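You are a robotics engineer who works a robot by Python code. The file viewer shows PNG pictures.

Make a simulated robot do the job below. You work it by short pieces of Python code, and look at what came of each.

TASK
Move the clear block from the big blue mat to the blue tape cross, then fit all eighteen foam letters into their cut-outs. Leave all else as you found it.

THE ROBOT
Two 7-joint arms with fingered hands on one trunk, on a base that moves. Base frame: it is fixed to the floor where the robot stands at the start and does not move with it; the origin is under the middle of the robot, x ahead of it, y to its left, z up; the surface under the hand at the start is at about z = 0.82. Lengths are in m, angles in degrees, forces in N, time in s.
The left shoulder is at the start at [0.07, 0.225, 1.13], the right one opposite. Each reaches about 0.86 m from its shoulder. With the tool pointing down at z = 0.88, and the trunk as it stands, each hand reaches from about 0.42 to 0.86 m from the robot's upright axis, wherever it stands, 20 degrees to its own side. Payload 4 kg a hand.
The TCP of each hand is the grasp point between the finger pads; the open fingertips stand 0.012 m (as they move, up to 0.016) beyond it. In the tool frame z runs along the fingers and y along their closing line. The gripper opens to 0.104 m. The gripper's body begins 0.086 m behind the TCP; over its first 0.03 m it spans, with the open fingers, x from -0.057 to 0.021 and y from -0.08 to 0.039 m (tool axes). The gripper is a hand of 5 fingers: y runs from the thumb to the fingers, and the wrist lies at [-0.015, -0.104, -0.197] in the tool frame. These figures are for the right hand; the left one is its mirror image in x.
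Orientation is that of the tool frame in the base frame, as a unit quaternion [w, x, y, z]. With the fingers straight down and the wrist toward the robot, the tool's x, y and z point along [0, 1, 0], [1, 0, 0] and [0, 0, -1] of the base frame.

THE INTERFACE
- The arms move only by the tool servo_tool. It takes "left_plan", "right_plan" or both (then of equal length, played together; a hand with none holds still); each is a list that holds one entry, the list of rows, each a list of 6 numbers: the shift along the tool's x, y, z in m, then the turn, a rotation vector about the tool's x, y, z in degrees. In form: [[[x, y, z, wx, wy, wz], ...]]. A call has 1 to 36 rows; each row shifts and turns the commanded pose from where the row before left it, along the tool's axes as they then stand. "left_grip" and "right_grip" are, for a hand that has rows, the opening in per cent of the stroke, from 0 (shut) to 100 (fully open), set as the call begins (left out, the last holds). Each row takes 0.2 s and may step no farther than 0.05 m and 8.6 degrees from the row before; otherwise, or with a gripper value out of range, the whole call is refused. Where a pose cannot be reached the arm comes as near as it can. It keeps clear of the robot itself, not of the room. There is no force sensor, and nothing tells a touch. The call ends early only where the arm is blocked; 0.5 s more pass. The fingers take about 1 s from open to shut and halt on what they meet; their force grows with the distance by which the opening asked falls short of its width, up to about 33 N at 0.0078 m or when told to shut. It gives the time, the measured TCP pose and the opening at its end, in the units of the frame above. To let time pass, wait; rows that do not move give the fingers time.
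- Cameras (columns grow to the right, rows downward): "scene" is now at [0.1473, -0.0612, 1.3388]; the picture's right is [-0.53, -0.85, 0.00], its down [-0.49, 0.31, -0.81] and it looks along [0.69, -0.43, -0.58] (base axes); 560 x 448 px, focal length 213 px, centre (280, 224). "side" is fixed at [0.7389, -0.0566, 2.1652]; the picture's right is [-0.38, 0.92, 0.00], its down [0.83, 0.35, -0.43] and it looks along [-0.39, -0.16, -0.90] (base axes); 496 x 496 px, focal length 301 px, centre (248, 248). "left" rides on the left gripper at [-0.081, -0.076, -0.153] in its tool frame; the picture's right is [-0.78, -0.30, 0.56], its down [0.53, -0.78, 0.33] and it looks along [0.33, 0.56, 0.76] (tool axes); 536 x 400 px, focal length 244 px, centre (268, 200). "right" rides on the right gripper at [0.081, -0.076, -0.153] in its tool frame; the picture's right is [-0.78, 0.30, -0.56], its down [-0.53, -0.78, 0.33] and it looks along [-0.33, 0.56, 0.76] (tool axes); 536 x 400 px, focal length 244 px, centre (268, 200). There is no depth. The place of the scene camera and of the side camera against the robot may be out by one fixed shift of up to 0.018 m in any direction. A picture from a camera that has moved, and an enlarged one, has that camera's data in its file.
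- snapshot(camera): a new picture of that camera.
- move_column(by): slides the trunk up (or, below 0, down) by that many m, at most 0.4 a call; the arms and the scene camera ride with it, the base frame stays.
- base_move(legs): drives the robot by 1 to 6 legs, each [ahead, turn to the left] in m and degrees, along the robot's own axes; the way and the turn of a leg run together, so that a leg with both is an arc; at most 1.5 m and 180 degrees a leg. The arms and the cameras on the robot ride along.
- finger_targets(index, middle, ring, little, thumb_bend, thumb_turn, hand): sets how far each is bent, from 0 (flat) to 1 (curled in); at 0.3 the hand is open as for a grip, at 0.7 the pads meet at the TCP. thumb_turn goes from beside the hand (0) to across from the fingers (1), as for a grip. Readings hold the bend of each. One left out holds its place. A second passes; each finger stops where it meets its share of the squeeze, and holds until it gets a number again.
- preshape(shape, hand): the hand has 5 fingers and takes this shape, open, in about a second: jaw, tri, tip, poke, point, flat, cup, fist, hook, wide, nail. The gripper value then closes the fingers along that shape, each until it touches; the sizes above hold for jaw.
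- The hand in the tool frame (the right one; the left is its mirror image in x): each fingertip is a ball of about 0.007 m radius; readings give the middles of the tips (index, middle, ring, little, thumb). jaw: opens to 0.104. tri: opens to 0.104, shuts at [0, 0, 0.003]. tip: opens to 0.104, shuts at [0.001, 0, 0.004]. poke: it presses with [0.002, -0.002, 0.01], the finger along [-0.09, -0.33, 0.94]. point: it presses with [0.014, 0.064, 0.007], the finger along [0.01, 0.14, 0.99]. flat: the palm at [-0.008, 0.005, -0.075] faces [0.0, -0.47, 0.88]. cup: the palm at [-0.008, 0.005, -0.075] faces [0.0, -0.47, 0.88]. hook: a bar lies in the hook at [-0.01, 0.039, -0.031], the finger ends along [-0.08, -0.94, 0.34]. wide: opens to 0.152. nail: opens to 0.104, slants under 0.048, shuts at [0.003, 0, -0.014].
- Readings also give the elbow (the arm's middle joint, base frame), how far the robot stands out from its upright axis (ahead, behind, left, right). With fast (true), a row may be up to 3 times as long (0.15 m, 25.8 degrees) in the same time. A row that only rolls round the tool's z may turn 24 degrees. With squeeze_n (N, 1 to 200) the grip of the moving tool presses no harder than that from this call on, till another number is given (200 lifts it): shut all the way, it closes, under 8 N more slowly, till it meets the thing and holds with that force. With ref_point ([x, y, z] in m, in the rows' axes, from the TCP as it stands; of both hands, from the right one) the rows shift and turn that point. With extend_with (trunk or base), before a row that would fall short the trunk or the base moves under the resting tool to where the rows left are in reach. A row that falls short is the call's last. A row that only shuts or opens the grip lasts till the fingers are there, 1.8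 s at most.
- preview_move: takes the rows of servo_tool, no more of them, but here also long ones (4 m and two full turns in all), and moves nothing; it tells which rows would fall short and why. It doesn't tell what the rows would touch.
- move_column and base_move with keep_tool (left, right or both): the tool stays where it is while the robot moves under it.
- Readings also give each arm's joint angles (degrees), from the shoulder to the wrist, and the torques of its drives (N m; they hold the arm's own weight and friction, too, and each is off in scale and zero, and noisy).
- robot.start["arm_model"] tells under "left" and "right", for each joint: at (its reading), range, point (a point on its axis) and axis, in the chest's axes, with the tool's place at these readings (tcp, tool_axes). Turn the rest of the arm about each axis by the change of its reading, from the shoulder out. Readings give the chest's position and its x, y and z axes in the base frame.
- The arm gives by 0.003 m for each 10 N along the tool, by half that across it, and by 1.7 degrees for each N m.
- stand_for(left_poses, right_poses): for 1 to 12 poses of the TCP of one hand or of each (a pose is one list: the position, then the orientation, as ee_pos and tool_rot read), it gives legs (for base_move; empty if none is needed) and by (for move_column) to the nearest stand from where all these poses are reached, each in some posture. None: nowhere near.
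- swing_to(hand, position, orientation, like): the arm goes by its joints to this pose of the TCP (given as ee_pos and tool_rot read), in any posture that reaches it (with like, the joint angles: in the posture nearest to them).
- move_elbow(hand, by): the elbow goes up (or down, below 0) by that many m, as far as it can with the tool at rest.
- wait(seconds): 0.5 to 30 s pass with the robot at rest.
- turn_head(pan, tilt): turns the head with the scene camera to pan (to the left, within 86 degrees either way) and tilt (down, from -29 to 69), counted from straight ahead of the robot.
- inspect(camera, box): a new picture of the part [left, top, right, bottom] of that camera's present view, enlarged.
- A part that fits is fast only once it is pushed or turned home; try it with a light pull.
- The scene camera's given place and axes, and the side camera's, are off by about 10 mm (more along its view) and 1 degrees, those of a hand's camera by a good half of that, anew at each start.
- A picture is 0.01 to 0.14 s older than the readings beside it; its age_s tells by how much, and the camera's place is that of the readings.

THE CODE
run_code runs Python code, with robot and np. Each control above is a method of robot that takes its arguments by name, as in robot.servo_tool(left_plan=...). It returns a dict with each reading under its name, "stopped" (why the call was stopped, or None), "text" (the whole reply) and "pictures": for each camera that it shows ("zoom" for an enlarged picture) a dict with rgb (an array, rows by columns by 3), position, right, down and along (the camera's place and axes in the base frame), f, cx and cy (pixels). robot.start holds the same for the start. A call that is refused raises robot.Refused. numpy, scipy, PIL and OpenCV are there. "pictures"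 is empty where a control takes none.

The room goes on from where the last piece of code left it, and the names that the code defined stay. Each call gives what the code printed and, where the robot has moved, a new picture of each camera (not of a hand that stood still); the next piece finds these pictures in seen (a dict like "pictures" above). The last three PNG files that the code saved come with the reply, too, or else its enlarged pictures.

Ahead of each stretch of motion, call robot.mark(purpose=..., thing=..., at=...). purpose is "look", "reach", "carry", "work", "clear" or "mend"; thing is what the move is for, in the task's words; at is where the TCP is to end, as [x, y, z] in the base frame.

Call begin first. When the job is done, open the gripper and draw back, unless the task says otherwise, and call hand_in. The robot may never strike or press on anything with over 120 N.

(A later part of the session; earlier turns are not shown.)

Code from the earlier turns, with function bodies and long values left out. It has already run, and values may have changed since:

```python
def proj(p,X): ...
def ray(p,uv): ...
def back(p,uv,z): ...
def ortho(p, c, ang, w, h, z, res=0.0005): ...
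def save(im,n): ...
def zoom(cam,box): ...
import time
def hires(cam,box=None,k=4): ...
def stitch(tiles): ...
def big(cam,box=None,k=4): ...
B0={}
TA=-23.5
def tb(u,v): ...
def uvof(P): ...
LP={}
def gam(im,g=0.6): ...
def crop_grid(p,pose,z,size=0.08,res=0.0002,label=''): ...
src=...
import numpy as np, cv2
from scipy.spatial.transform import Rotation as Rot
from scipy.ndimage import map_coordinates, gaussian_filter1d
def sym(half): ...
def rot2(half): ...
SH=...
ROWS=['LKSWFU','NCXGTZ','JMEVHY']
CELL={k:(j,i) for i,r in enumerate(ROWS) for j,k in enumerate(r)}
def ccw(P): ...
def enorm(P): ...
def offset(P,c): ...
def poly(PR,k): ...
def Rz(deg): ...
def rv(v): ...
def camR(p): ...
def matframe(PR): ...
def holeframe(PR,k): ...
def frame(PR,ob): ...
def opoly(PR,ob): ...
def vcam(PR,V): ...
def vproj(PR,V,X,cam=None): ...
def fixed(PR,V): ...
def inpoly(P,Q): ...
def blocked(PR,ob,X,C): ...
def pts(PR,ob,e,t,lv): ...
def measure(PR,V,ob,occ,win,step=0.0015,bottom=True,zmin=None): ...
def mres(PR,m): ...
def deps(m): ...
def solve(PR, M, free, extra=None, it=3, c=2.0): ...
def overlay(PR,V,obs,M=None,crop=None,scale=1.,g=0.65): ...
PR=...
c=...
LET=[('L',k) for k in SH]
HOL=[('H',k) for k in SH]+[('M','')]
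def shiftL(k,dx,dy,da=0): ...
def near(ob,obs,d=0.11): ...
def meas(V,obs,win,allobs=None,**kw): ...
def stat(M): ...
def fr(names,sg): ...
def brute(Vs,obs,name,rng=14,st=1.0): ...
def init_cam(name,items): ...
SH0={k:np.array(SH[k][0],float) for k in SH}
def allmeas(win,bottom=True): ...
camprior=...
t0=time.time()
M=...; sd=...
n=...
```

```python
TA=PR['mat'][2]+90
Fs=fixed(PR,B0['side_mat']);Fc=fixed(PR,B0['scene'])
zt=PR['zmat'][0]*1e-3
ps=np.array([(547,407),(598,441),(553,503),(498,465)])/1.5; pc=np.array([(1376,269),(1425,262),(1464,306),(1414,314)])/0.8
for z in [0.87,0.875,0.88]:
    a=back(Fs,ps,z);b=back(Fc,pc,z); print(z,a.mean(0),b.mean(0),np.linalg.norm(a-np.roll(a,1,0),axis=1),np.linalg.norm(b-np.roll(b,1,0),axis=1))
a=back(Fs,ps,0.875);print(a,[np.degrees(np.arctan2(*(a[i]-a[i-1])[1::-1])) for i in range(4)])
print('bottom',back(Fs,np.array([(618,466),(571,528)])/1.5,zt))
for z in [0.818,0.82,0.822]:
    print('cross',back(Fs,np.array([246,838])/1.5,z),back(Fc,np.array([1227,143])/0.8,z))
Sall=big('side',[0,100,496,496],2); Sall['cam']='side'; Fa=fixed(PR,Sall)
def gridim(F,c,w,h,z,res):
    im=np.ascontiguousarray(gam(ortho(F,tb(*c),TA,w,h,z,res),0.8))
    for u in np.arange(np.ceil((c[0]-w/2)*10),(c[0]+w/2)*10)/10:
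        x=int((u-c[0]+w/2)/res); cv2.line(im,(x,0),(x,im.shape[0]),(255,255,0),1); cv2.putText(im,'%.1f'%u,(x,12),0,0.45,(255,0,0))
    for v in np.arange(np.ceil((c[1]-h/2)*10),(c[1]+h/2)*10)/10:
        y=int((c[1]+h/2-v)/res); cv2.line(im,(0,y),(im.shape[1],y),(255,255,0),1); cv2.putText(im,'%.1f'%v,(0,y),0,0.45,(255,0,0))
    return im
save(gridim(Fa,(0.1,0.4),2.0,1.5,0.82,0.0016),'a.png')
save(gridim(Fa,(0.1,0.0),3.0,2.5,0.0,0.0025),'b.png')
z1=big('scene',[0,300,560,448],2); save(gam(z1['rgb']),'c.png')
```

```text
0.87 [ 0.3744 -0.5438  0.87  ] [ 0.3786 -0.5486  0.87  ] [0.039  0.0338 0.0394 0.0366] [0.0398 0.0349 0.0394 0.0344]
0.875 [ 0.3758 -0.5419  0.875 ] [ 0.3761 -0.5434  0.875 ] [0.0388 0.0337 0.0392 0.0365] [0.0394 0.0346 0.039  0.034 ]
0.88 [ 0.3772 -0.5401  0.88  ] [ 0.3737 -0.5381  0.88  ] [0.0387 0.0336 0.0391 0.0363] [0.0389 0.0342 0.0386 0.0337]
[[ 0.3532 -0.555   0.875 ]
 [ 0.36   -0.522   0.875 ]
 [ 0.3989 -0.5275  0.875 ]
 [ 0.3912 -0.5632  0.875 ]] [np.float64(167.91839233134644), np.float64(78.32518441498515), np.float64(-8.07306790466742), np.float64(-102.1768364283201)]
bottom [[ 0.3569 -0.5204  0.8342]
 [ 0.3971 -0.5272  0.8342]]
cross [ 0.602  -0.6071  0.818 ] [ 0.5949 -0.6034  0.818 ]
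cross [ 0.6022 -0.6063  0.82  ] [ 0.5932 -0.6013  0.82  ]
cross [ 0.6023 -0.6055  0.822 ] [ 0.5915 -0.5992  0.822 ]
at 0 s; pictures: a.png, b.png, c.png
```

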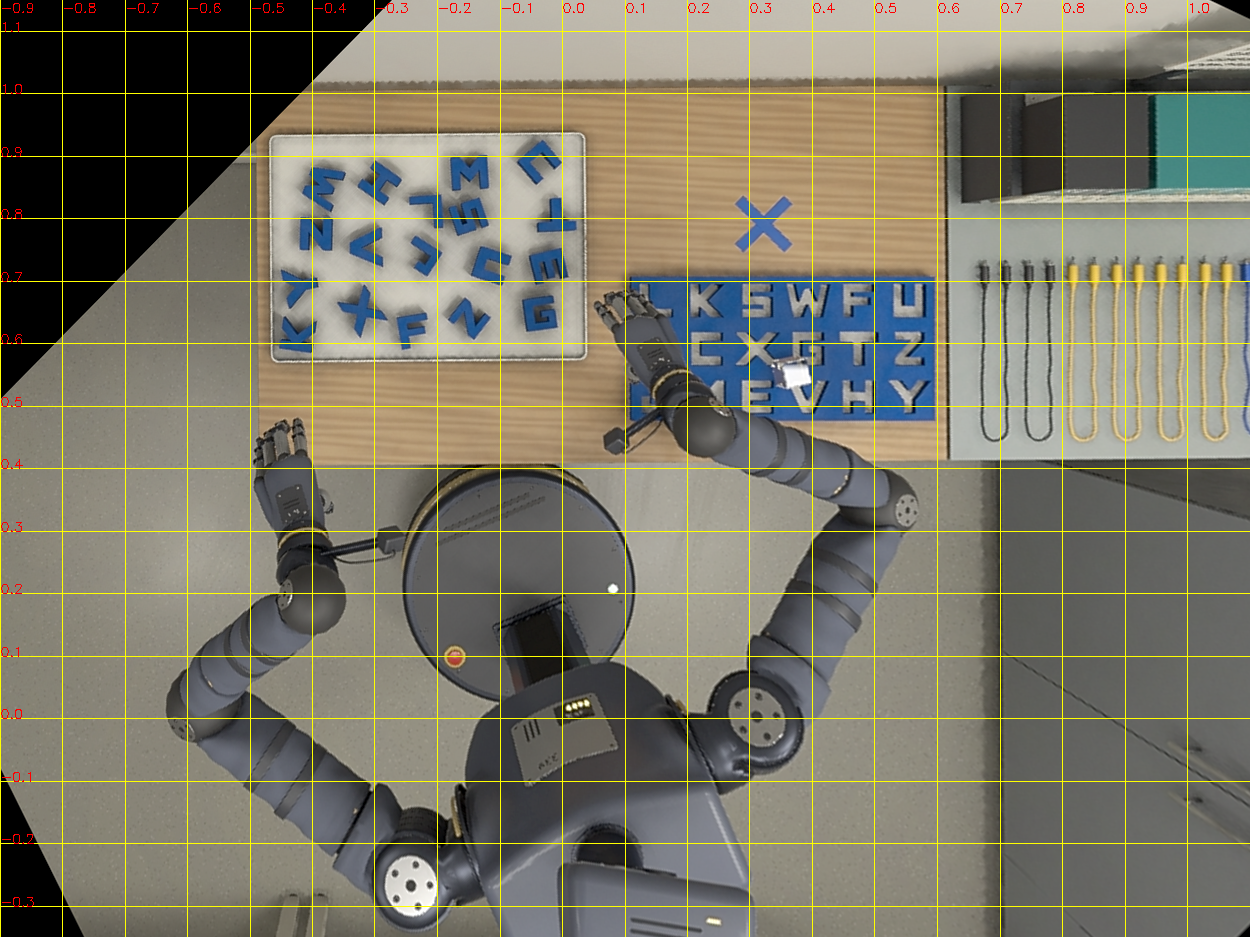

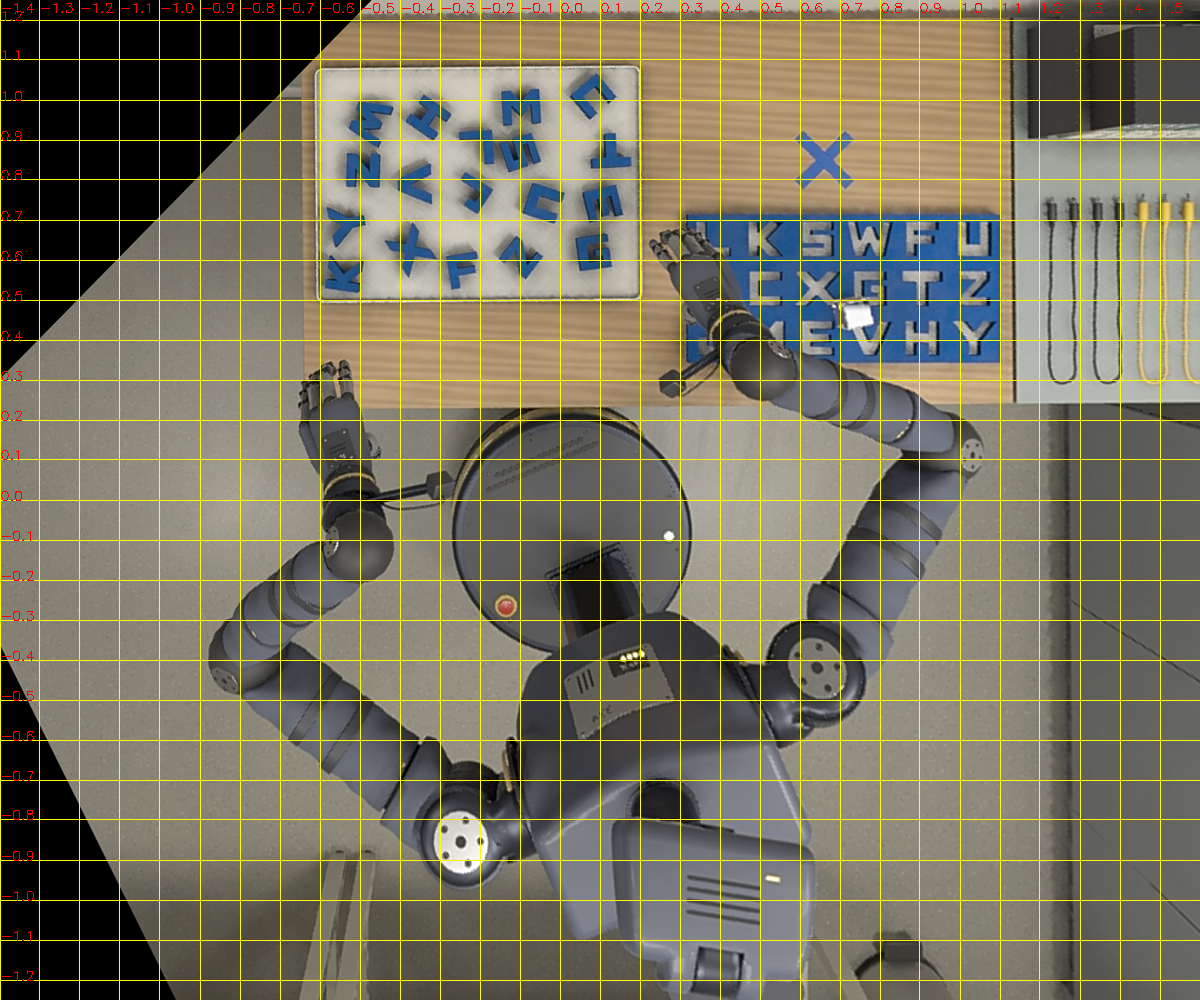

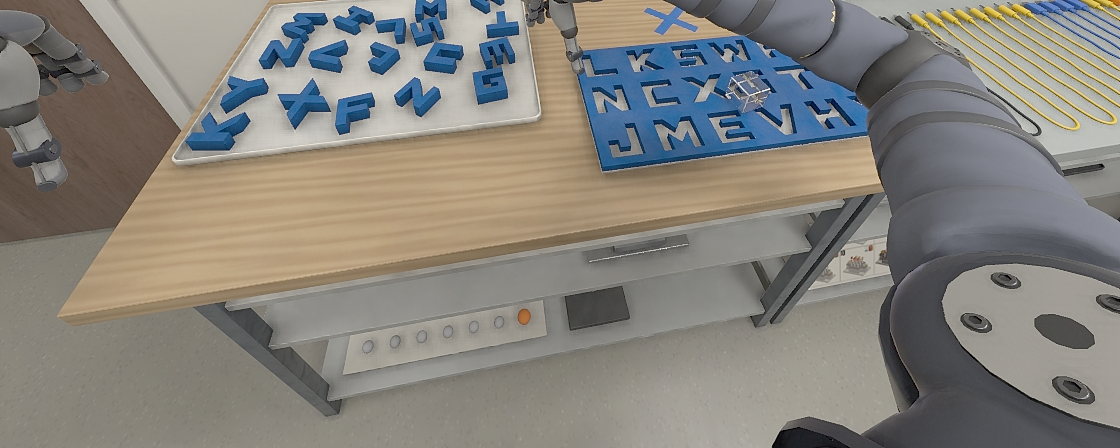

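```python
AM=robot.start['arm_model']
def fk_model(hand,q):
    m=AM[hand];ax=np.array(m['axis']);pt=np.array(m['point']);dq=np.array(q)-m['at']
    R=np.eye(3);t=np.zeros(3);A=[];P=[]
    for a,p,d in zip(ax,pt,dq):
        a=a/np.linalg.norm(a);A.append(R@a);P.append(R@p+t)
        r=rv(a*d); t=t+R@(p-r@p); R=R@r
    return R@np.array(m['tcp'])+t,R@np.array(m['tool_axes']).T,np.array(A),np.array(P)
for h in ['left','right']:
    p,R,A,P=fk_model(h,np.zeros(7)); print(h,p,'\n',R,'\n',A,'\n',P)
Fz=dict(z1); Fz['cam']='scene'; Fz=fixed(PR,Fz)
print('legs',uvof(back(Fz,np.array([[335,415],[762,327],[783,322]]),0.0)))
for n in ['servo_tool','preview_move','stand_for','swing_to','base_move','preshape','mark']:
    import inspect as _i
    try: print(n,_i.signature(getattr(robot,n)),getattr(robot,n).__doc__)
    except Exception as e: print(n,e)
```

```text
left [ 0.0346  0.2099 -0.8604] 
 [[ 0.0001  0.7987 -0.6017]
 [ 1.     -0.0002 -0.0001]
 [-0.0002 -0.6017 -0.7987]] 
 [[ 0.     -1.      0.0001]
 [ 1.      0.      0.0002]
 [-0.0002  0.0001  1.    ]
 [-0.0001 -1.      0.0002]
 [-0.0002  0.0002  1.    ]
 [-0.0001 -1.      0.0002]
 [-0.0001  0.0001  1.    ]] 
 [[ 0.0698  0.1551  0.0001]
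 [ 0.0698  0.2251  0.0001]
 [ 0.0698  0.225  -0.0989]
 [ 0.0898  0.225  -0.3299]
 [ 0.0698  0.225  -0.4291]
 [ 0.0698  0.2249 -0.64  ]
 [ 0.0698  0.2249 -0.695 ]]
right [ 0.035  -0.2101 -0.8603] 
 [[ 0.0001  0.7989 -0.6015]
 [ 1.     -0.0002 -0.0001]
 [-0.0002 -0.6015 -0.7989]] 
 [[ 0.     -1.      0.0001]
 [-1.      0.0001 -0.0003]
 [ 0.0003 -0.0002 -1.    ]
 [-0.     -1.      0.0001]
 [ 0.0003 -0.0001 -1.    ]
 [-0.     -1.      0.0002]
 [ 0.0004 -0.0002 -1.    ]] 
 [[ 0.0698 -0.1549  0.0001]
 [ 0.0698 -0.2249  0.0001]
 [ 0.0698 -0.225  -0.099 ]
 [ 0.0899 -0.225  -0.33  ]
 [ 0.07   -0.2251 -0.4291]
 [ 0.0701 -0.2251 -0.6399]
 [ 0.0701 -0.2251 -0.6949]]
legs [[-0.4604  0.4782]
 [ 0.5983  0.4857]
 [ 0.6596  0.4875]]
servo_tool (**given) None
preview_move (**given) None
stand_for (**given) None
swing_to (**given) None
base_move (**given) None
preshape (**given) None
mark (**given) None
at 0 s; pictures: none, as the robot has not moved
```

```python
src2=r'''
def RX(a): c,s=np.cos(a),np.sin(a);o,z=np.ones_like(a),np.zeros_like(a);return np.stack([np.stack([o,z,z],-1),np.stack([z,c,-s],-1),np.stack([z,s,c],-1)],-2)
def RY(a): c,s=np.cos(a),np.sin(a);o,z=np.ones_like(a),np.zeros_like(a);return np.stack([np.stack([c,z,s],-1),np.stack([z,o,z],-1),np.stack([-s,z,c],-1)],-2)
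def RZ(a): c,s=np.cos(a),np.sin(a);o,z=np.ones_like(a),np.zeros_like(a);return np.stack([np.stack([c,-s,z],-1),np.stack([s,c,z],-1),np.stack([z,z,o],-1)],-2)
T0=np.array([[0,0.7988,-0.6016],[1,0,0],[0,-0.6016,-0.7988]])
LIM=np.array([[-66,170],[-23,147],[-147,147],[2,144],[-164,164],[-115,115],[-172,172.]])
DOWN=np.array([[0,1,0],[1,0,0],[0,0,-1.]])
def toolR(yaw): return Rz(yaw)@DOWN
def fk(hand,q):
    s=1 if hand=='left' else -1; q=np.radians(np.array(q,float))
    R3=RY(-q[0])@RX(s*q[1])@RZ(s*q[2]);E=np.array([0.07,s*0.225,0])+R3@[0.02,0,-0.33]
    R4=R3@RY(-q[3]);W=E+R4@[-0.02,0,-0.31];R7=R4@RZ(s*q[4])@RY(-q[5])@RZ(s*q[6])
    return W+R7@[-0.035,-s*0.015,-0.2204],R7@T0,E,W
SW=np.radians(np.arange(-10,141,7.5))
def ik(hand,p,R,sw=SW):
    # p (...,3), R (...,3,3) in chest axes -> q (...,nsw,2,7), elbow (...,nsw,3), ok (...)
    s=1 if hand=='left' else -1; S=np.array([0.07,s*0.225,0])
    R7=R@T0.T; W=p-R7@np.array([-0.035,-s*0.015,-0.2204]); d=W-S; D=np.linalg.norm(d,axis=-1)
    l1,l2=np.hypot(.02,.33),np.hypot(.02,.31)
    cs=(D**2-l1**2-l2**2)/(2*l1*l2); ok=np.abs(cs)<1; b=np.arccos(cs.clip(-1,1)); q4=b+np.arctan2(.02,.33)+np.arctan2(.02,.31)
    w0=np.array([0.02,0,-0.33])+RY(-q4)@np.array([-0.02,0,-0.31]); a0=w0/np.linalg.norm(w0,axis=-1)[...,None]
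    e0=np.array([0.02,0,-0.33]); b0=e0-a0*(a0@e0)[...,None]; b0/=np.linalg.norm(b0,axis=-1)[...,None]+1e-12
    a=d/D[...,None]; dn=np.array([0,0,-1.])+a*a[...,2:3]; dn/=np.linalg.norm(dn,axis=-1)[...,None]; out=s*np.cross(a,dn)
    bb=dn[...,None,:]*np.cos(sw)[:,None]+out[...,None,:]*np.sin(sw)[:,None]; aa=np.broadcast_to(a[...,None,:],bb.shape)
    R3=np.stack([aa,bb,np.cross(aa,bb)],-1)@np.stack([a0,b0,np.cross(a0,b0)],-2)[...,None,:,:]
    q2=np.arcsin((-R3[...,1,2]).clip(-1,1))*s; q1=-np.arctan2(R3[...,0,2],R3[...,2,2]); q3=s*np.arctan2(R3[...,1,0],R3[...,1,1])
    E=S+R3@e0; Rw=np.swapaxes(R3@RY(-q4)[...,None,:,:],-1,-2)@R7[...,None,:,:]
    be=np.arccos(Rw[...,2,2].clip(-1,1)); al=np.arctan2(Rw[...,1,2],Rw[...,0,2]); ga=np.arctan2(Rw[...,2,1],-Rw[...,2,0])
    wr=lambda x:(x+np.pi)%(2*np.pi)-np.pi
    q4b=np.broadcast_to(q4[...,None],q1.shape)
    qa=np.stack([q1,q2,q3,q4b,s*al,-be,s*ga],-1); qb=np.stack([q1,q2,q3,q4b,wr(s*al+np.pi),be,wr(s*ga+np.pi)],-1)
    return np.degrees(np.stack([qa,qb],-2)),E,ok,W
'''
open('kin.py','w').write(src2); exec(src2)
for h in ['left','right']:
    p,R,E,W=fk(h,AM[h]['at']); print(p,AM[h]['tcp'])
    q,E2,ok,W=ik(h,p,R); i=np.linalg.norm(E2-E,axis=1).argmin(); print(np.degrees(SW[i]),q[i].round(1),AM[h]['at'])
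def margin(hand,stand,p,yaw,branch=0):
    # stand: u,v,heading rel. to the table normal, chest z ; p base frame (...,3); yaw base (...)
    c=np.r_[tb(stand[0],stand[1]),stand[3]]; hd=TA+stand[2]; Rb=Rz(hd)
    R=RZ(np.radians(yaw-hd))@DOWN
    q,E,ok,W=ik(hand,(p-c)@Rb,R)
    q=q[...,branch,:]; m=np.minimum(q-LIM[:,0],LIM[:,1]-q); m[...,3]=np.minimum(q[...,3]-22,144-q[...,3]); m=m.min(-1)
    m=np.where((E[...,2]+stand[3]>0.97)&(np.hypot(E[...,0],E[...,1])>0.26),m,-50)
    m=np.where(ok,m.max(-1),-60)
    vw=uvof(W@Rb.T+c)[...,1]
    return np.where(vw<0.92,m,-40)
AX={k:[0,90] for k in SH}  # 0: closing along the letter's up, 90: across
for k in 'KMN': AX[k]=[90]
for k in 'VYW': AX[k]=[0]
for k in 'ZS': AX[k]=[0]
AX['X']=[0,90]
SYM={k:[0] for k in SH}
for k in 'HNZSX': SYM[k]=[0,180]
opts=[(k,a+f,s_) for k in SH for a in AX[k] for f in (0,180) for s_ in SYM[k]]
Pp=np.array([[PR['p'+k][0]*1e-3,PR['p'+k][1]*1e-3,0.842] for k,a,s_ in opts]); Yp=np.array([PR['p'+k][2]+90+a for k,a,s_ in opts])
Pq=np.array([[*holeframe(PR,k)[1][:2],0.845] for k,a,s_ in opts]); Yq=np.array([PR['mat'][2]+90+a+s_ for k,a,s_ in opts])
KI=np.array([o[0] for o in opts])
def evalstand(hand,st):
    m=np.minimum(margin(hand,st,Pp,Yp),margin(hand,st,Pq,Yq))
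    return {k:m[KI==k].max() for k in SH}
t0=time.time();res=[]
for hand in ['left','right']:
    for hd in (range(-90,1,15) if hand=='left' else range(0,91,15)):
        for u in np.arange(-0.25,0.26,0.05):
            for z in [1.13,1.22,1.3]:
                e=evalstand(hand,(u,0.15,hd,z)); v=np.array(list(e.values()))
                res.append(((v>5).sum(),np.minimum(v,20).mean(),hand,round(u,2),hd,z,''.join(k for k in e if e[k]<=5)))
res.sort(reverse=True);print(time.time()-t0)
for h in ['left','right']:
    for r_ in [x for x in res if x[2]==h][:12]: print(r_)
```

```text
[ 0.5602  0.1673 -0.0821] [0.5598, 0.1674, -0.0821]
57.5 [[  73.3   35.8  -46.3  109.    51.7 -106.1   50.9]
 [  73.3   35.8  -46.3  109.  -128.3  106.1 -129.1]] [74.6, 36.71, -48.15, 109.0, 52.89, -104.95, 51.8]
[ 0.5357 -0.2933 -0.1832] [0.5353, -0.2933, -0.1831]
65.0 [[  50.2   59.2  -37.9  116.6   53.4  -85.7   41.9]
 [  50.2   59.2  -37.9  116.6 -126.6   85.7 -138.1]] [53.55, 61.15, -42.51, 116.59, -125.25, 83.54, -136.53]
0.8414623737335205
(np.int64(18), np.float64(19.680947672342583), 'left', np.float64(0.1), -60, 1.3, '')
(np.int64(18), np.float64(19.622461323045474), 'left', np.float64(0.15), -45, 1.3, '')
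(np.int64(18), np.float64(19.368223041735128), 'left', np.float64(-0.0), -75, 1.3, '')
(np.int64(18), np.float64(19.16560444585962), 'left', np.float64(0.05), -60, 1.3, '')
(np.int64(18), np.float64(18.826642317848098), 'left', np.float64(0.05), -75, 1.3, '')
(np.int64(18), np.float64(18.630958341357033), 'left', np.float64(0.15), -45, 1.22, '')
(np.int64(18), np.float64(18.629372504988137), 'left', np.float64(0.1), -45, 1.22, '')
(np.int64(18), np.float64(18.554391111931714), 'left', np.float64(0.2), -30, 1.22, '')
(np.int64(18), np.float64(18.51656538234318), 'left', np.float64(0.2), -45, 1.22, '')
(np.int64(18), np.float64(18.252303017770814), 'left', np.float64(0.15), -60, 1.3, '')
(np.int64(18), np.float64(17.475647195015867), 'left', np.float64(-0.0), -90, 1.3, '')
(np.int64(18), np.float64(17.408491772653534), 'left', np.float64(0.15), -60, 1.22, '')
(np.int64(18), np.float64(17.93251125858063), 'right', np.float64(-0.15), 30, 1.22, '')
(np.int64(18), np.float64(17.819234790635864), 'right', np.float64(-0.1), 45, 1.3, '')
(np.int64(18), np.float64(16.919383057388824), 'right', np.float64(-0.2), 15, 1.13, '')
(np.int64(18), np.float64(15.804830566393624), 'right', np.float64(-0.05), 60, 1.3, '')
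(np.int64(17), np.float64(15.549752557229176), 'right', np.float64(-0.1), 45, 1.22, 'W')
(np.int64(16), np.float64(17.091429735614646), 'right', np.float64(-0.05), 45, 1.3, 'WV')
(np.int64(16), np.float64(16.611054626210628), 'right', np.float64(-0.1), 30, 1.22, 'WV')
(np.int64(16), np.float64(15.403387544054564), 'right', np.float64(-0.0), 60, 1.3, 'WV')
(np.int64(16), np.float64(14.969683405928802), 'right', np.float64(-0.0), 45, 1.22, 'WV')
(np.int64(16), np.float64(14.799804787831667), 'right', np.float64(-0.05), 45, 1.22, 'WV')
(np.int64(16), np.float64(12.82012510675823), 'right', np.float64(-0.0), 60, 1.22, 'WV')
(np.int64(16), np.float64(12.748655293376553), 'right', np.float64(-0.05), 60, 1.22, 'WV')
at 0 s; pictures: none, as the robot has not moved
```

```python
res=[]
for hd in range(-75,-29,5):
    for u in np.arange(0.0,0.21,0.025):
        for z in [1.2,1.24,1.28,1.32,1.36]:
            e=evalstand('left',(u,0.15,hd,z)); v=np.array(list(e.values()))
            res.append((round(np.minimum(v,30).mean()+0.5*v.min(),2),round(u,3),hd,z,{k:round(e[k]) for k in e if e[k]<25}))
res.sort(key=lambda x:-x[0])
for r_ in res[:14]: print(r_)
st=(0.1,0.15,-55,1.28)
for k in SH:
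    print(k,[(a,s_,round(float(margin('left',st,Pp[i],Yp[i]))),round(float(margin('left',st,Pq[i],Yq[i])))) for i,(kk,a,s_) in enumerate(opts) if kk==k])
for nm,p in [('block',[0.376,-0.542,0.86]),('cross',[0.602,-0.606,0.845])]:
    print(nm,[(y,round(float(margin('left',st,np.array(p),np.array(y*1.))))) for y in (-10,-100,80,170)])
```

```text
(np.float64(34.29), np.float64(0.125), -50, 1.32, {'W': 18, 'C': 23, 'T': 20, 'J': 17, 'U': 24, 'Y': 22, 'F': 23})
(np.float64(34.28), np.float64(0.1), -55, 1.32, {'W': 19, 'C': 23, 'T': 18, 'J': 18, 'U': 23, 'Y': 25, 'F': 23, 'Z': 22})
(np.float64(34.07), np.float64(0.15), -45, 1.32, {'W': 17, 'C': 23, 'T': 20, 'J': 18, 'Y': 20, 'F': 24, 'Z': 25})
(np.float64(33.88), np.float64(0.125), -55, 1.32, {'W': 19, 'C': 21, 'T': 24, 'J': 16, 'U': 24, 'E': 25, 'F': 22, 'Z': 21})
(np.float64(33.69), np.float64(0.05), -65, 1.32, {'W': 19, 'C': 24, 'T': 18, 'N': 25, 'J': 18, 'U': 20, 'E': 24, 'X': 24, 'F': 21, 'Z': 18})
(np.float64(33.65), np.float64(0.075), -60, 1.32, {'W': 19, 'C': 24, 'T': 17, 'N': 25, 'J': 20, 'U': 22, 'F': 22, 'Z': 20})
(np.float64(33.39), np.float64(0.1), -60, 1.32, {'W': 23, 'C': 21, 'T': 23, 'N': 25, 'J': 16, 'U': 24, 'E': 25, 'F': 21, 'Z': 19})
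(np.float64(33.39), np.float64(0.15), -45, 1.28, {'M': 24, 'C': 17, 'T': 23, 'N': 22, 'J': 17, 'E': 23, 'Y': 21, 'F': 23, 'Z': 20})
(np.float64(33.29), np.float64(0.075), -65, 1.32, {'C': 21, 'T': 23, 'N': 24, 'J': 16, 'U': 23, 'F': 21, 'Z': 16})
(np.float64(33.24), np.float64(0.125), -50, 1.28, {'M': 24, 'C': 17, 'T': 24, 'N': 20, 'J': 21, 'U': 24, 'E': 23, 'Y': 23, 'F': 19, 'Z': 19})
(np.float64(33.11), np.float64(0.125), -55, 1.28, {'C': 18, 'N': 19, 'J': 17, 'U': 20, 'E': 23, 'F': 17, 'Z': 19})
(np.float64(33.0), np.float64(0.05), -70, 1.36, {'W': 15, 'T': 21, 'J': 21, 'U': 19, 'E': 24, 'F': 23, 'Z': 18})
(np.float64(32.93), np.float64(0.075), -65, 1.36, {'W': 14, 'T': 22, 'J': 23, 'U': 21, 'F': 23, 'Z': 19, 'K': 25})
(np.float64(32.81), np.float64(0.1), -55, 1.28, {'M': 25, 'C': 17, 'T': 23, 'N': 19, 'J': 17, 'U': 22, 'E': 22, 'X': 23, 'F': 19, 'Z': 17})
W [(0, 0, -60, 32), (180, 0, 35, 28)]
M [(90, 0, 34, 25), (270, 0, 9, 13)]
H [(0, 0, 49, 25), (0, 180, 49, 40), (180, 0, -40, 40), (180, 180, -40, 25), (90, 0, -40, 3), (90, 180, -40, 43), (270, 0, 20, 43), (270, 180, 20, 3)]
C [(0, 0, 48, 17), (180, 0, -40, 47), (90, 0, 49, 17), (270, 0, -40, 22)]
T [(0, 0, 19, 29), (180, 0, 36, 23), (90, 0, 37, 0), (270, 0, 15, 52)]
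L [(0, 0, -2, 17), (180, 0, 41, 42), (90, 0, 18, 5), (270, 0, 26, 32)]
S [(0, 0, 21, 30), (0, 180, 21, 39), (180, 0, 32, 39), (180, 180, 32, 30)]
N [(90, 0, 43, 19), (90, 180, 43, 19), (270, 0, -60, 19), (270, 180, -60, 19)]
V [(0, 0, -6, 19), (180, 0, 34, 50)]
J [(0, 0, 34, 5), (180, 0, 17, 27), (90, 0, 7, 23), (270, 0, 36, 10)]
U [(0, 0, 22, 32), (180, 0, 16, -60), (90, 0, 29, -60), (270, 0, 7, 40)]
E [(0, 0, 33, 13), (180, 0, 3, 46), (90, 0, 22, 24), (270, 0, 28, 20)]
G [(0, 0, 13, 26), (180, 0, 19, 43), (90, 0, 2, 5), (270, 0, 28, 38)]
Y [(0, 0, 38, 26), (180, 0, -60, 1)]
X [(0, 0, 10, 22), (0, 180, 10, 46), (180, 0, 22, 46), (180, 180, 22, 22), (90, 0, 7, 13), (90, 180, 7, 29), (270, 0, 23, 29), (270, 180, 23, 13)]
F [(0, 0, 16, 35), (180, 0, 6, -60), (90, 0, 12, -60), (270, 0, 19, 59)]
Z [(0, 0, 17, 31), (0, 180, 17, -60), (180, 0, 15, -60), (180, 180, 15, 31)]
K [(90, 0, 10, 3), (270, 0, 32, 34)]
block [(-10, 14), (-100, 24), (80, 21), (170, 51)]
cross [(-10, 37), (-100, 60), (80, 7), (170, -9)]
at 0 s; pictures: none, as the robot has not moved
```

```python
def short(r):
    for k in ['stopped','time','left_ee_pos','left_tool_rot','left_width','left_joint angles','left_elbow','robot x, y, heading','chest position']:
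        print(k,r.get(k),end=' | ')
    print()
c=tb(0.1,0.15); hd=TA-53; br=np.degrees(np.arctan2(c[1],c[0])); h1=2*br-hd; tr=hd-h1; L=np.linalg.norm(c)*np.radians(tr/2)/np.sin(np.radians(tr/2))
print(c,h1,tr,L)
robot.mark(purpose='reach',thing='clear block',at=[0.376,-0.542,0.86])
r=robot.move_column(by=0.17); short(r)
r=robot.base_move(legs=[[0,float(h1)],[float(L),float(tr)]]); short(r)
r=robot.turn_head(pan=42,tilt=55); print(r['text'])
last=r
```

```text
[ 0.0988 -0.1508] -37.45949650714874 -38.6198649480404 0.18373610314026204
stopped None | time 2.7 | left_ee_pos [0.5601, 0.167, 1.2165] | left_tool_rot [0.0, 0.707, 0.707, 0.0] | left_width 0.1037 | left_joint angles [74.3, 36.7, -48.0, 109.1, 52.7, -105.0, 51.8] | left_elbow [0.3362, 0.4109, 1.2376] | robot x, y, heading [0.0001, -0.0009, 0.0] | chest position [0.0009, 0.0003, 1.3017] | 
stopped None | time 7.3 | left_ee_pos [0.3961, -0.6544, 1.2181] | left_tool_rot [0.0, 0.993, 0.121, 0.001] | left_width 0.1037 | left_joint angles [74.3, 36.6, -48.0, 109.1, 52.7, -105.0, 51.7] | left_elbow [0.58, -0.3828, 1.2397] | robot x, y, heading [0.0997, -0.1512, -76.1] | chest position [0.0987, -0.1511, 1.3011] | 
time: 9.1
left_ee_pos: [0.3961, -0.6546, 1.218]
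left_tool_rot: [0.0, 0.993, 0.121, 0.001]
left_width: 0.1037
left_shape: jaw
left_bend: [0.3, 0.3, 0.3, 0.3, 0.3, 0.97]
left_fingertips: [[-0.0056, 0.0583, 0.0027], [0.0108, 0.0586, 0.004], [0.0274, 0.0604, 0.0004], [0.0433, 0.0566, -0.0193], [0.0, -0.059, 0.0021]]
left_joint angles: [74.3, 36.6, -48.0, 109.1, 52.7, -105.0, 51.7]
left_joint torques: [16.39, 1.61, 6.61, 1.06, -0.61, 0.57, 0.02]
left_elbow: [0.58, -0.3828, 1.2397]
right_ee_pos: [-0.0578, -0.7414, 1.1153]
right_tool_rot: [0.001, 0.993, 0.122, 0.0]
right_width: 0.1036
right_shape: jaw
right_bend: [0.3, 0.3, 0.3, 0.3, 0.3, 0.97]
right_fingertips: [[0.0054, 0.0583, 0.0029], [-0.011, 0.0597, 0.0033], [-0.0281, 0.0595, 0.0004], [-0.0428, 0.0569, -0.0191], [0.0, -0.0591, 0.002]]
right_joint angles: [53.1, 61.0, -42.2, 116.6, -125.5, 83.6, -136.6]
right_joint torques: [10.57, 4.92, 6.97, 1.31, -0.61, -0.67, 0.31]
right_elbow: [-0.3401, -0.483, 1.2102]
trunk travel left (down, up): [-0.796, 0.144]
robot x, y, heading: [0.0997, -0.1512, -76.1]
stands out: [0.636, 0.27, 0.488, 0.587]
chest position: [0.0986, -0.1514, 1.3011]
chest axes: [[0.2399, -0.9708, -0.0002], [0.9708, 0.2399, 0.0], [0.0, -0.0002, 1.0]]
head pan, tilt: [42.1, 55.0]
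at 9 s; pictures: scene, right, left, side
```

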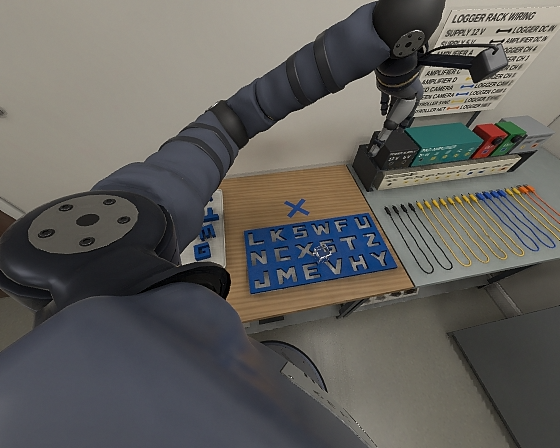

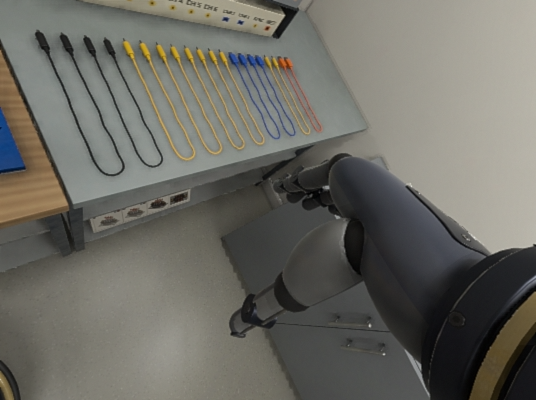

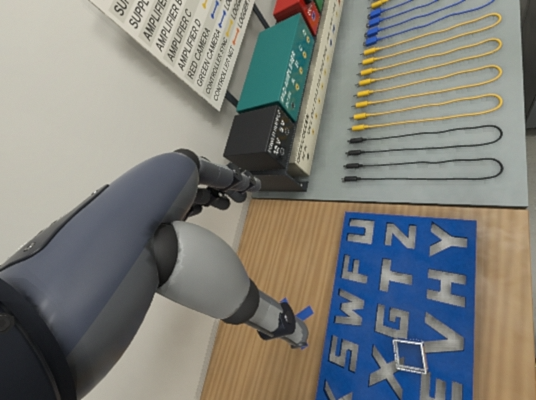

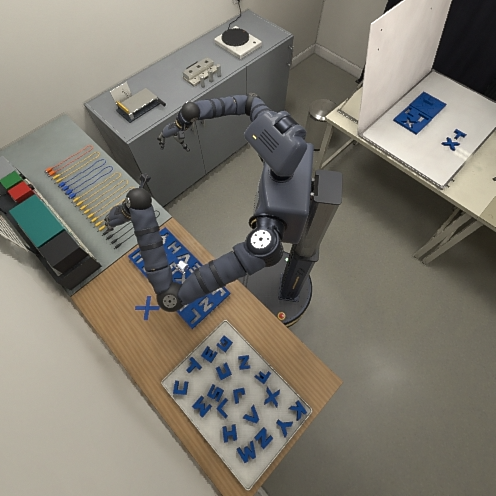

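```python
def q2R(q): return Rot.from_quat([q[1],q[2],q[3],q[0]]).as_matrix()
def R2q(R): x,y,z,w=Rot.from_matrix(R).as_quat(); return [float(w),float(x),float(y),float(z)]
NV=[0]
def grab(cam,box=None,k=4,own=True):
    V=big(cam,box,k); V['cam']=cam; NV[0]+=1
    if own: V['own']='v%d'%NV[0]; PR[V['own']]=np.zeros(6)
    V['tool']=(np.array(last['left_ee_pos']),q2R(last['left_tool_rot'])); V['q']=list(last['left_joint angles']); V['tips']=np.array(last['left_fingertips']); V['chest']=(np.array(last['chest position']),np.array(last['chest axes']).T)
    return V
B1={'scene':grab('scene',[180,180,410,310],6),'left':grab('left',[270,190,536,400],4)}
Rt=q2R(last['left_tool_rot']);print((B1['left']['position']-last['left_ee_pos'])@Rt, (Rt.T@camR(B1['left'])).T)
s=robot.start;Rt=q2R(s['left_tool_rot']);print((B0['left']['position']-s['left_ee_pos'])@Rt,(Rt.T@camR(B0['left'])).T)
def init_view(V,obs,rng=14):
    d=brute([V],obs,'',rng=rng); o=PR[V['own']]; o[0]-=d[0];o[1]-=d[1]; return d
OWN=[.6,.6,.6,.05,.05,.05]
for n,V in B1.items():
    print(n,init_view(V,HOL))
    for win in [3,2,1.5,1]:
        M=meas(V,HOL,win,bottom=win<2.5); solve(PR,M,{V['own']:(np.zeros(6),[10,10,10,1,1,1])})
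    print(stat(M),PR[V['own']])
save(overlay(PR,B1['scene'],HOL,scale=1.),'a.png');save(overlay(PR,B1['left'],HOL,scale=1.),'b.png')
```

```text
[-0.0813 -0.0768 -0.153 ] [[-0.7779 -0.2959  0.5544]
 [ 0.5332 -0.7776  0.3332]
 [ 0.3325  0.5548  0.7627]]
[-0.0811 -0.0769 -0.1519] [[-0.7761 -0.2967  0.5565]
 [ 0.5353 -0.7764  0.3326]
 [ 0.3334  0.556   0.7614]]
scene (np.float64(1.0), np.float64(0.0))
n=3793 med|r|=0.11px 0.062mm out=0.00 [-1.0906  0.4115 -0.7701 -0.0283  0.02    0.0097]
left (np.float64(-2.0), np.float64(1.0))
n=1723 med|r|=0.14px 0.065mm out=0.00 [ 1.7439 -0.6438 -0.2522 -0.0391 -0.0129 -0.1099]
at 9 s; pictures: a.png, b.png
```

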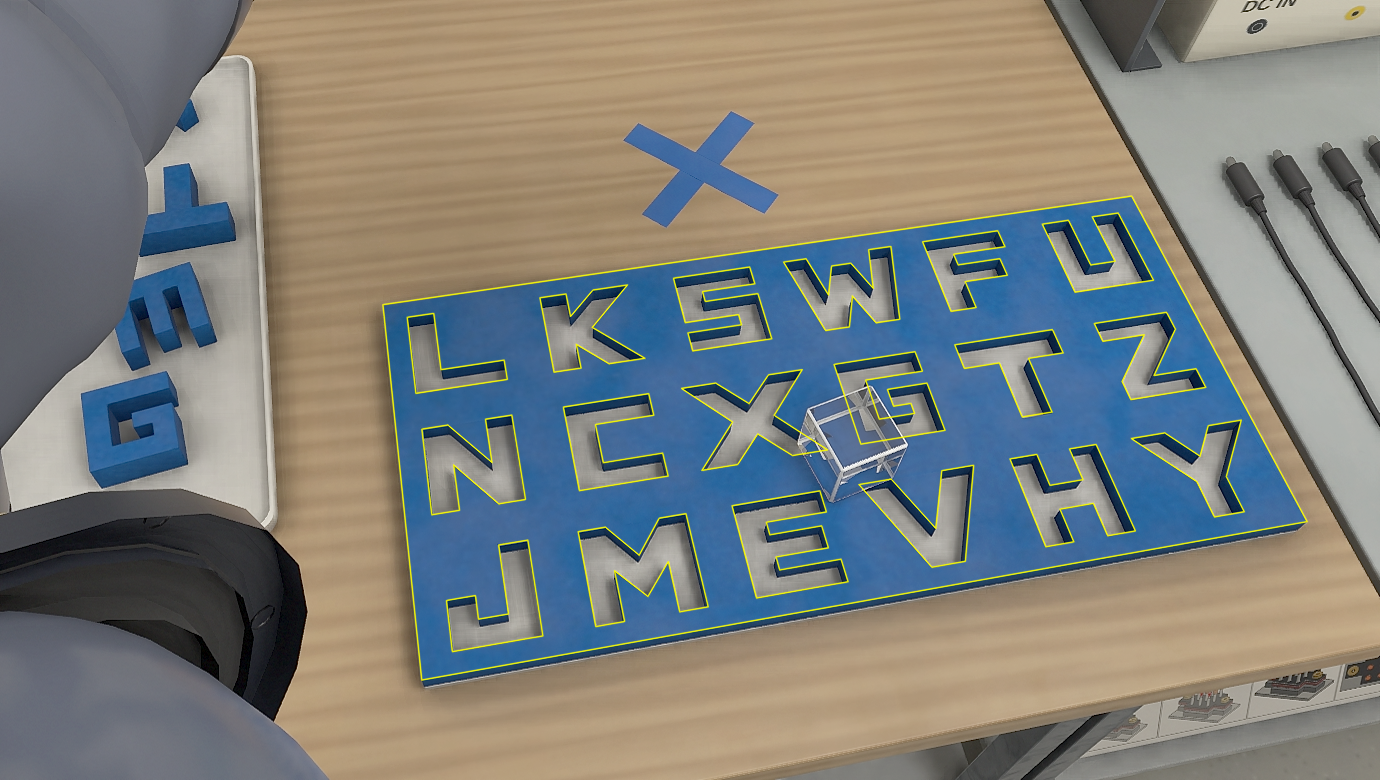

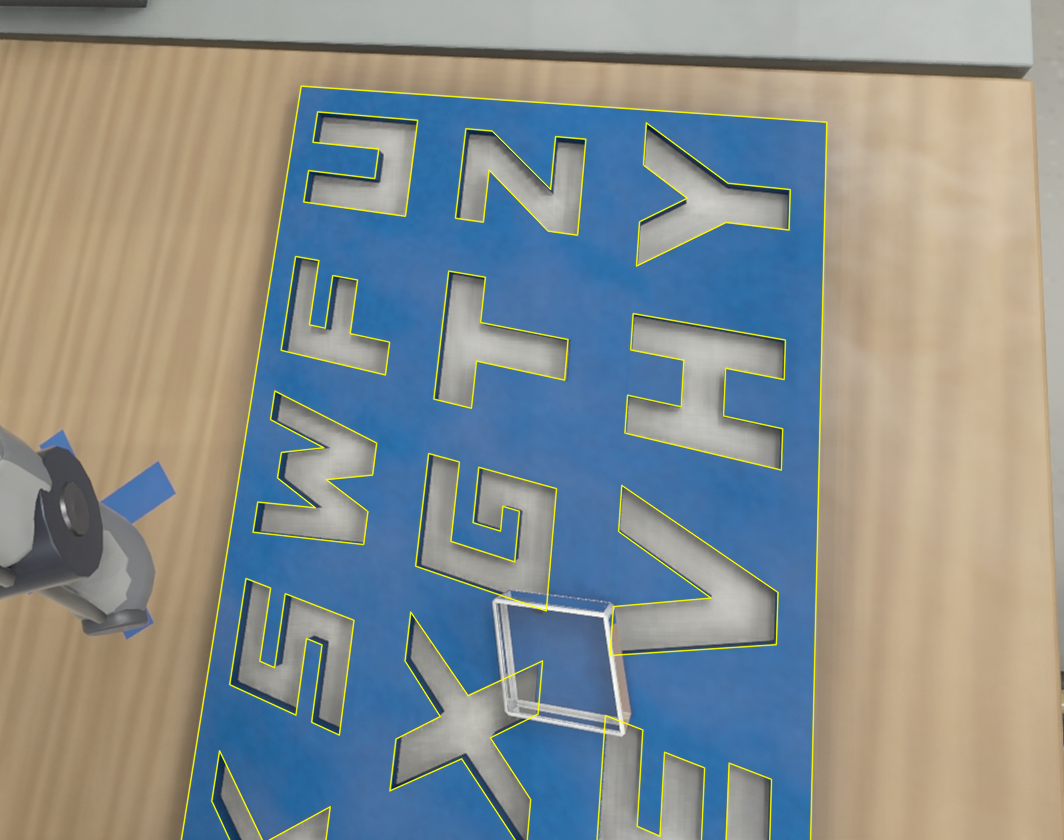

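```python
robot.mark(purpose='reach',thing='clear block',at=[0.376,-0.542,0.86])
last=robot.preshape(shape='tip',hand='left'); print(last['text'])
Z1=grab('left',[120,110,360,380],4); Z2=grab('scene',[350,50,460,170],6)
def drawtips(V,tips=None,scale=1.):
    p,R=V['tool'];tips=V['tips'] if tips is None else tips; im=overlay(PR,V,[],scale=scale); cam=vcam(PR,V)
    for t in tips:
        X=p+R@t; q=vproj(PR,V,X)*scale; d=((X-cam[1])@cam[0])[2]
        cv2.circle(im,(int(q[0]),int(q[1])),int(V['f']*0.007/d*scale),(255,0,0),1,cv2.LINE_AA)
    return im
save(drawtips(Z1),'a.png');save(drawtips(Z2,scale=1.3),'b.png')
```

```text
time: 10.0
left_ee_pos: [0.396, -0.6546, 1.218]
left_tool_rot: [0.0, 0.993, 0.121, 0.001]
left_width: 0.0977
left_shape: tip
left_bend: [0.31, 0.9, 0.92, 0.92, 0.3, 0.97]
left_fingertips: [[0.0004, 0.0575, 0.0021], [0.0096, -0.0028, -0.0426], [0.0256, -0.0073, -0.0493], [0.0356, -0.0097, -0.0552], [0.0, -0.059, 0.0021]]
left_joint angles: [74.3, 36.6, -48.0, 109.1, 52.7, -105.0, 51.8]
left_joint torques: [16.62, 1.59, 6.52, 0.85, -0.57, 0.57, 0.01]
left_elbow: [0.58, -0.3828, 1.2397]
right_ee_pos: [-0.0578, -0.7414, 1.1153]
right_tool_rot: [0.001, 0.993, 0.122, 0.0]
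right_width: 0.1036
right_shape: jaw
right_bend: [0.3, 0.3, 0.3, 0.3, 0.3, 0.97]
right_fingertips: [[0.0054, 0.0583, 0.0029], [-0.011, 0.0597, 0.0033], [-0.0281, 0.0595, 0.0004], [-0.0428, 0.0569, -0.0191], [0.0, -0.0591, 0.002]]
right_joint angles: [53.1, 61.0, -42.2, 116.6, -125.5, 83.6, -136.6]
right_joint torques: [10.91, 5.39, 7.08, 1.35, -0.61, -0.63, 0.29]
right_elbow: [-0.3401, -0.483, 1.2102]
trunk travel left (down, up): [-0.796, 0.144]
robot x, y, heading: [0.0997, -0.1512, -76.1]
stands out: [0.627, 0.27, 0.488, 0.587]
chest position: [0.0986, -0.1514, 1.3011]
chest axes: [[0.2398, -0.9708, -0.0001], [0.9708, 0.2398, 0.0001], [0.0, -0.0001, 1.0]]
head pan, tilt: [42.1, 55.0]
at 11 s; pictures: scene, left, side, a.png, b.png
```

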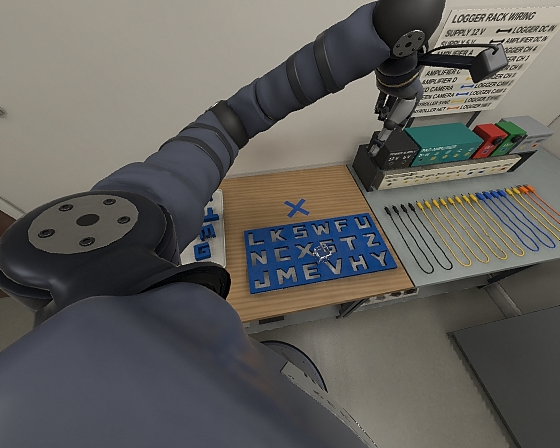

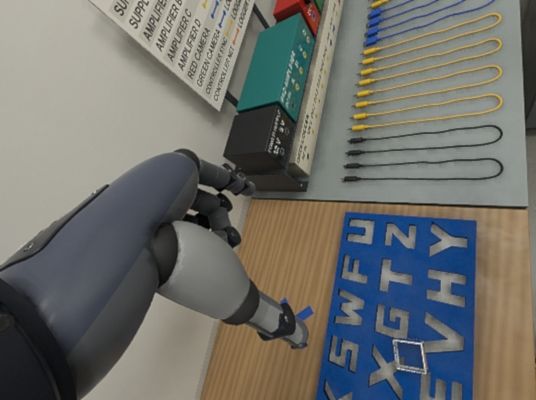

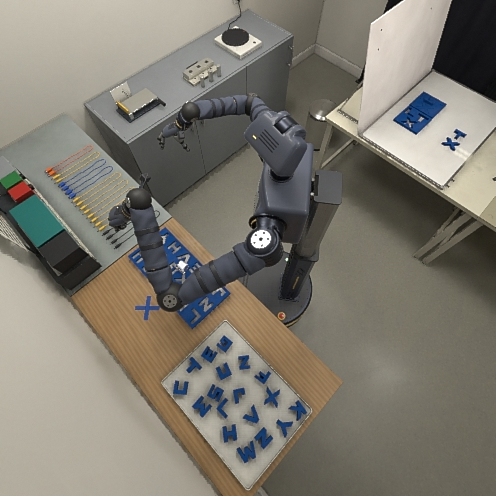

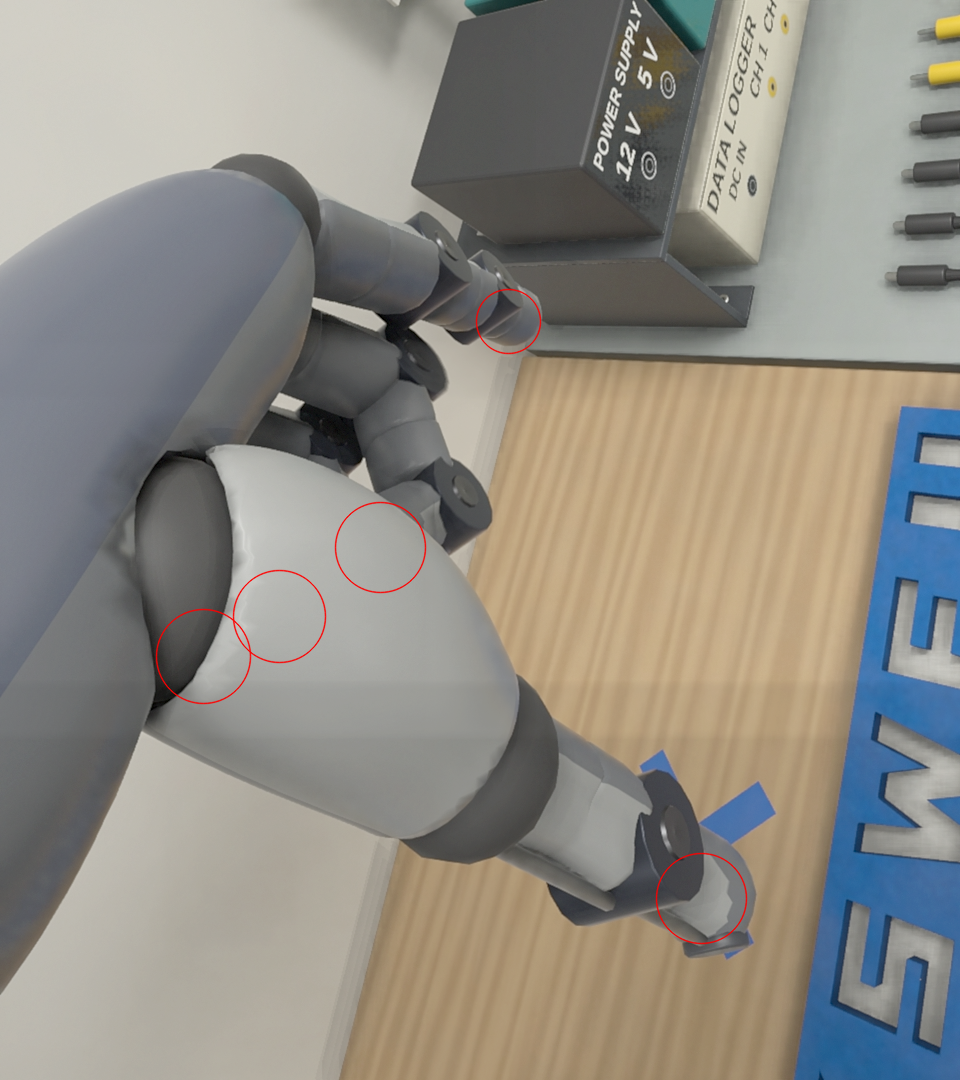

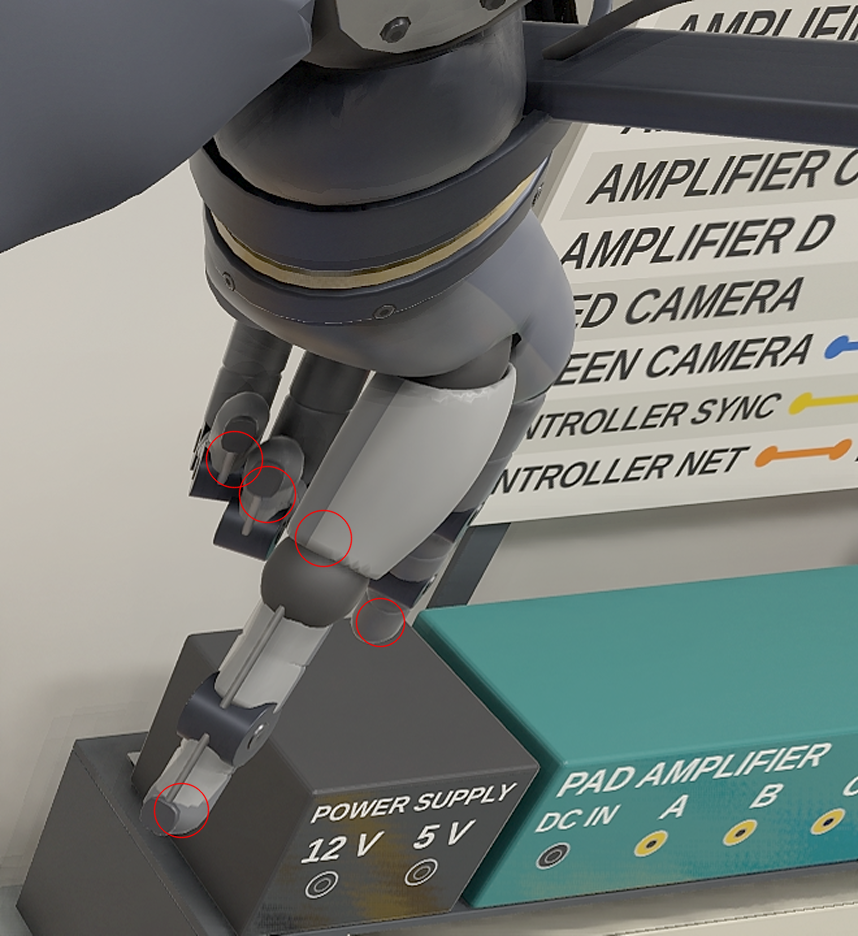

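```python
VIEWS=[]  # static measurements kept for calibration
for n,V in B0.items():
    if n in('left','right','scene'): V['own']='o0'+n; PR[V['own']]=np.zeros(6)
MS=allmeas(1.0)
for V in B1.values(): MS+=meas(V,HOL,1.0)
def calib(M,shapes=True,it=3,extra=None,more=None):
    F=fr(['p'+k for k in SH]+['mat','zmat','ztray'],10.); F.update(camprior)
    F.update(fr(['h','clr','pitch','th','dep','msize'],2.))
    if shapes: F.update({'sh'+k:(SH0[k],1.5) for k in SH}); F.update({'ho'+k:(np.zeros(3),[.3,.3,.2]) for k in SH})
    for m in M:
        if 'own' in m['V']: F[m['V']['own']]=(np.zeros(6),m['V'].get('osig',[.6,.6,.6,.08,.08,.08]))
    F.update(more or {})
    return solve(PR,M,F,extra,it=it)
sd=calib(MS); print(stat(MS))
for k in ['h','th','ztray','zmat','dep','clr','pitch','msize','mat','scene','side','left','right']: print(k,PR[k],sd[k])
def tri(items):
    A=np.zeros((3,3));b=np.zeros(3)
    for V,uv in items:
        F=fixed(PR,V);d=ray(F,np.array(uv,float));d/=np.linalg.norm(d);Q=np.eye(3)-np.outer(d,d);A+=Q;b+=Q@F['position']
    return np.linalg.solve(A,b)
CROSS=tri([(B1['scene'],(700,169)),(B0['side_mat'],(246/1.5,838/1.5))]);print('cross',CROSS)
cs=[tri([(B1['scene'],a),(B1['left'],b),(B0['side_mat'],np.array(c)/1.5)]) for a,b,c in [((807,411),(507,713),(553,503)),((872,385),(494,599),(498,465)),((908,445),(608,611),(547,407)),((843,473),(624,735),(598,441))]]
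cs=np.array(cs);print(cs,cs.mean(0),np.linalg.norm(cs-np.roll(cs,1,0),axis=1),[np.degrees(np.arctan2(*(cs[i]-cs[i-1])[1::-1])) for i in range(4)])
```

```text
n=22011 med|r|=0.11px 0.057mm out=0.00
h [25.5626] [0.044]
th [21.2704] [0.0393]
ztray [820.3895] [1.8264]
zmat [832.5453] [1.8201]
dep [11.2633] [0.0266]
clr [0.8305] [0.0072]
pitch [80.3403 76.3788] [0.1419 0.156 ]
msize [481.6591 228.6484] [0.8156 0.3883]
mat [ 408.8324 -551.0499 -113.1387] [1.1765 1.1348 0.1093]
scene [-6.9615  1.2312 -2.6612  0.2295  0.2557 -0.7244] [0.8352 1.3921 1.417  0.0576 0.0956 0.0944]
side [ 2.4374 -5.5562  4.8503 -0.3033 -0.0671  0.2993] [1.5361 1.1037 2.5805 0.0201 0.0526 0.0996]
left [ 0.2666 -0.5799  7.8304 -0.0662  0.1101  0.1498] [1.4495 1.1257 1.4598 0.0824 0.0716 0.0988]
right [-0.5774  1.0508 -4.5482  0.392   0.0722 -0.0008] [1.2602 1.2185 1.5939 0.0981 0.0863 0.1119]
cross [ 0.6016 -0.6078  0.8135]
[[ 0.3983 -0.5256  0.8722]
 [ 0.3907 -0.5635  0.8724]
 [ 0.3522 -0.5565  0.8705]
 [ 0.3596 -0.5186  0.8732]] [ 0.3752 -0.5411  0.8721] [0.0393 0.0387 0.0392 0.0386] [np.float64(-10.23447899062866), np.float64(-101.26544554857523), np.float64(169.58229073157528), np.float64(78.91634738568368)]
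at 11 s; pictures: none, as the robot has not moved
```

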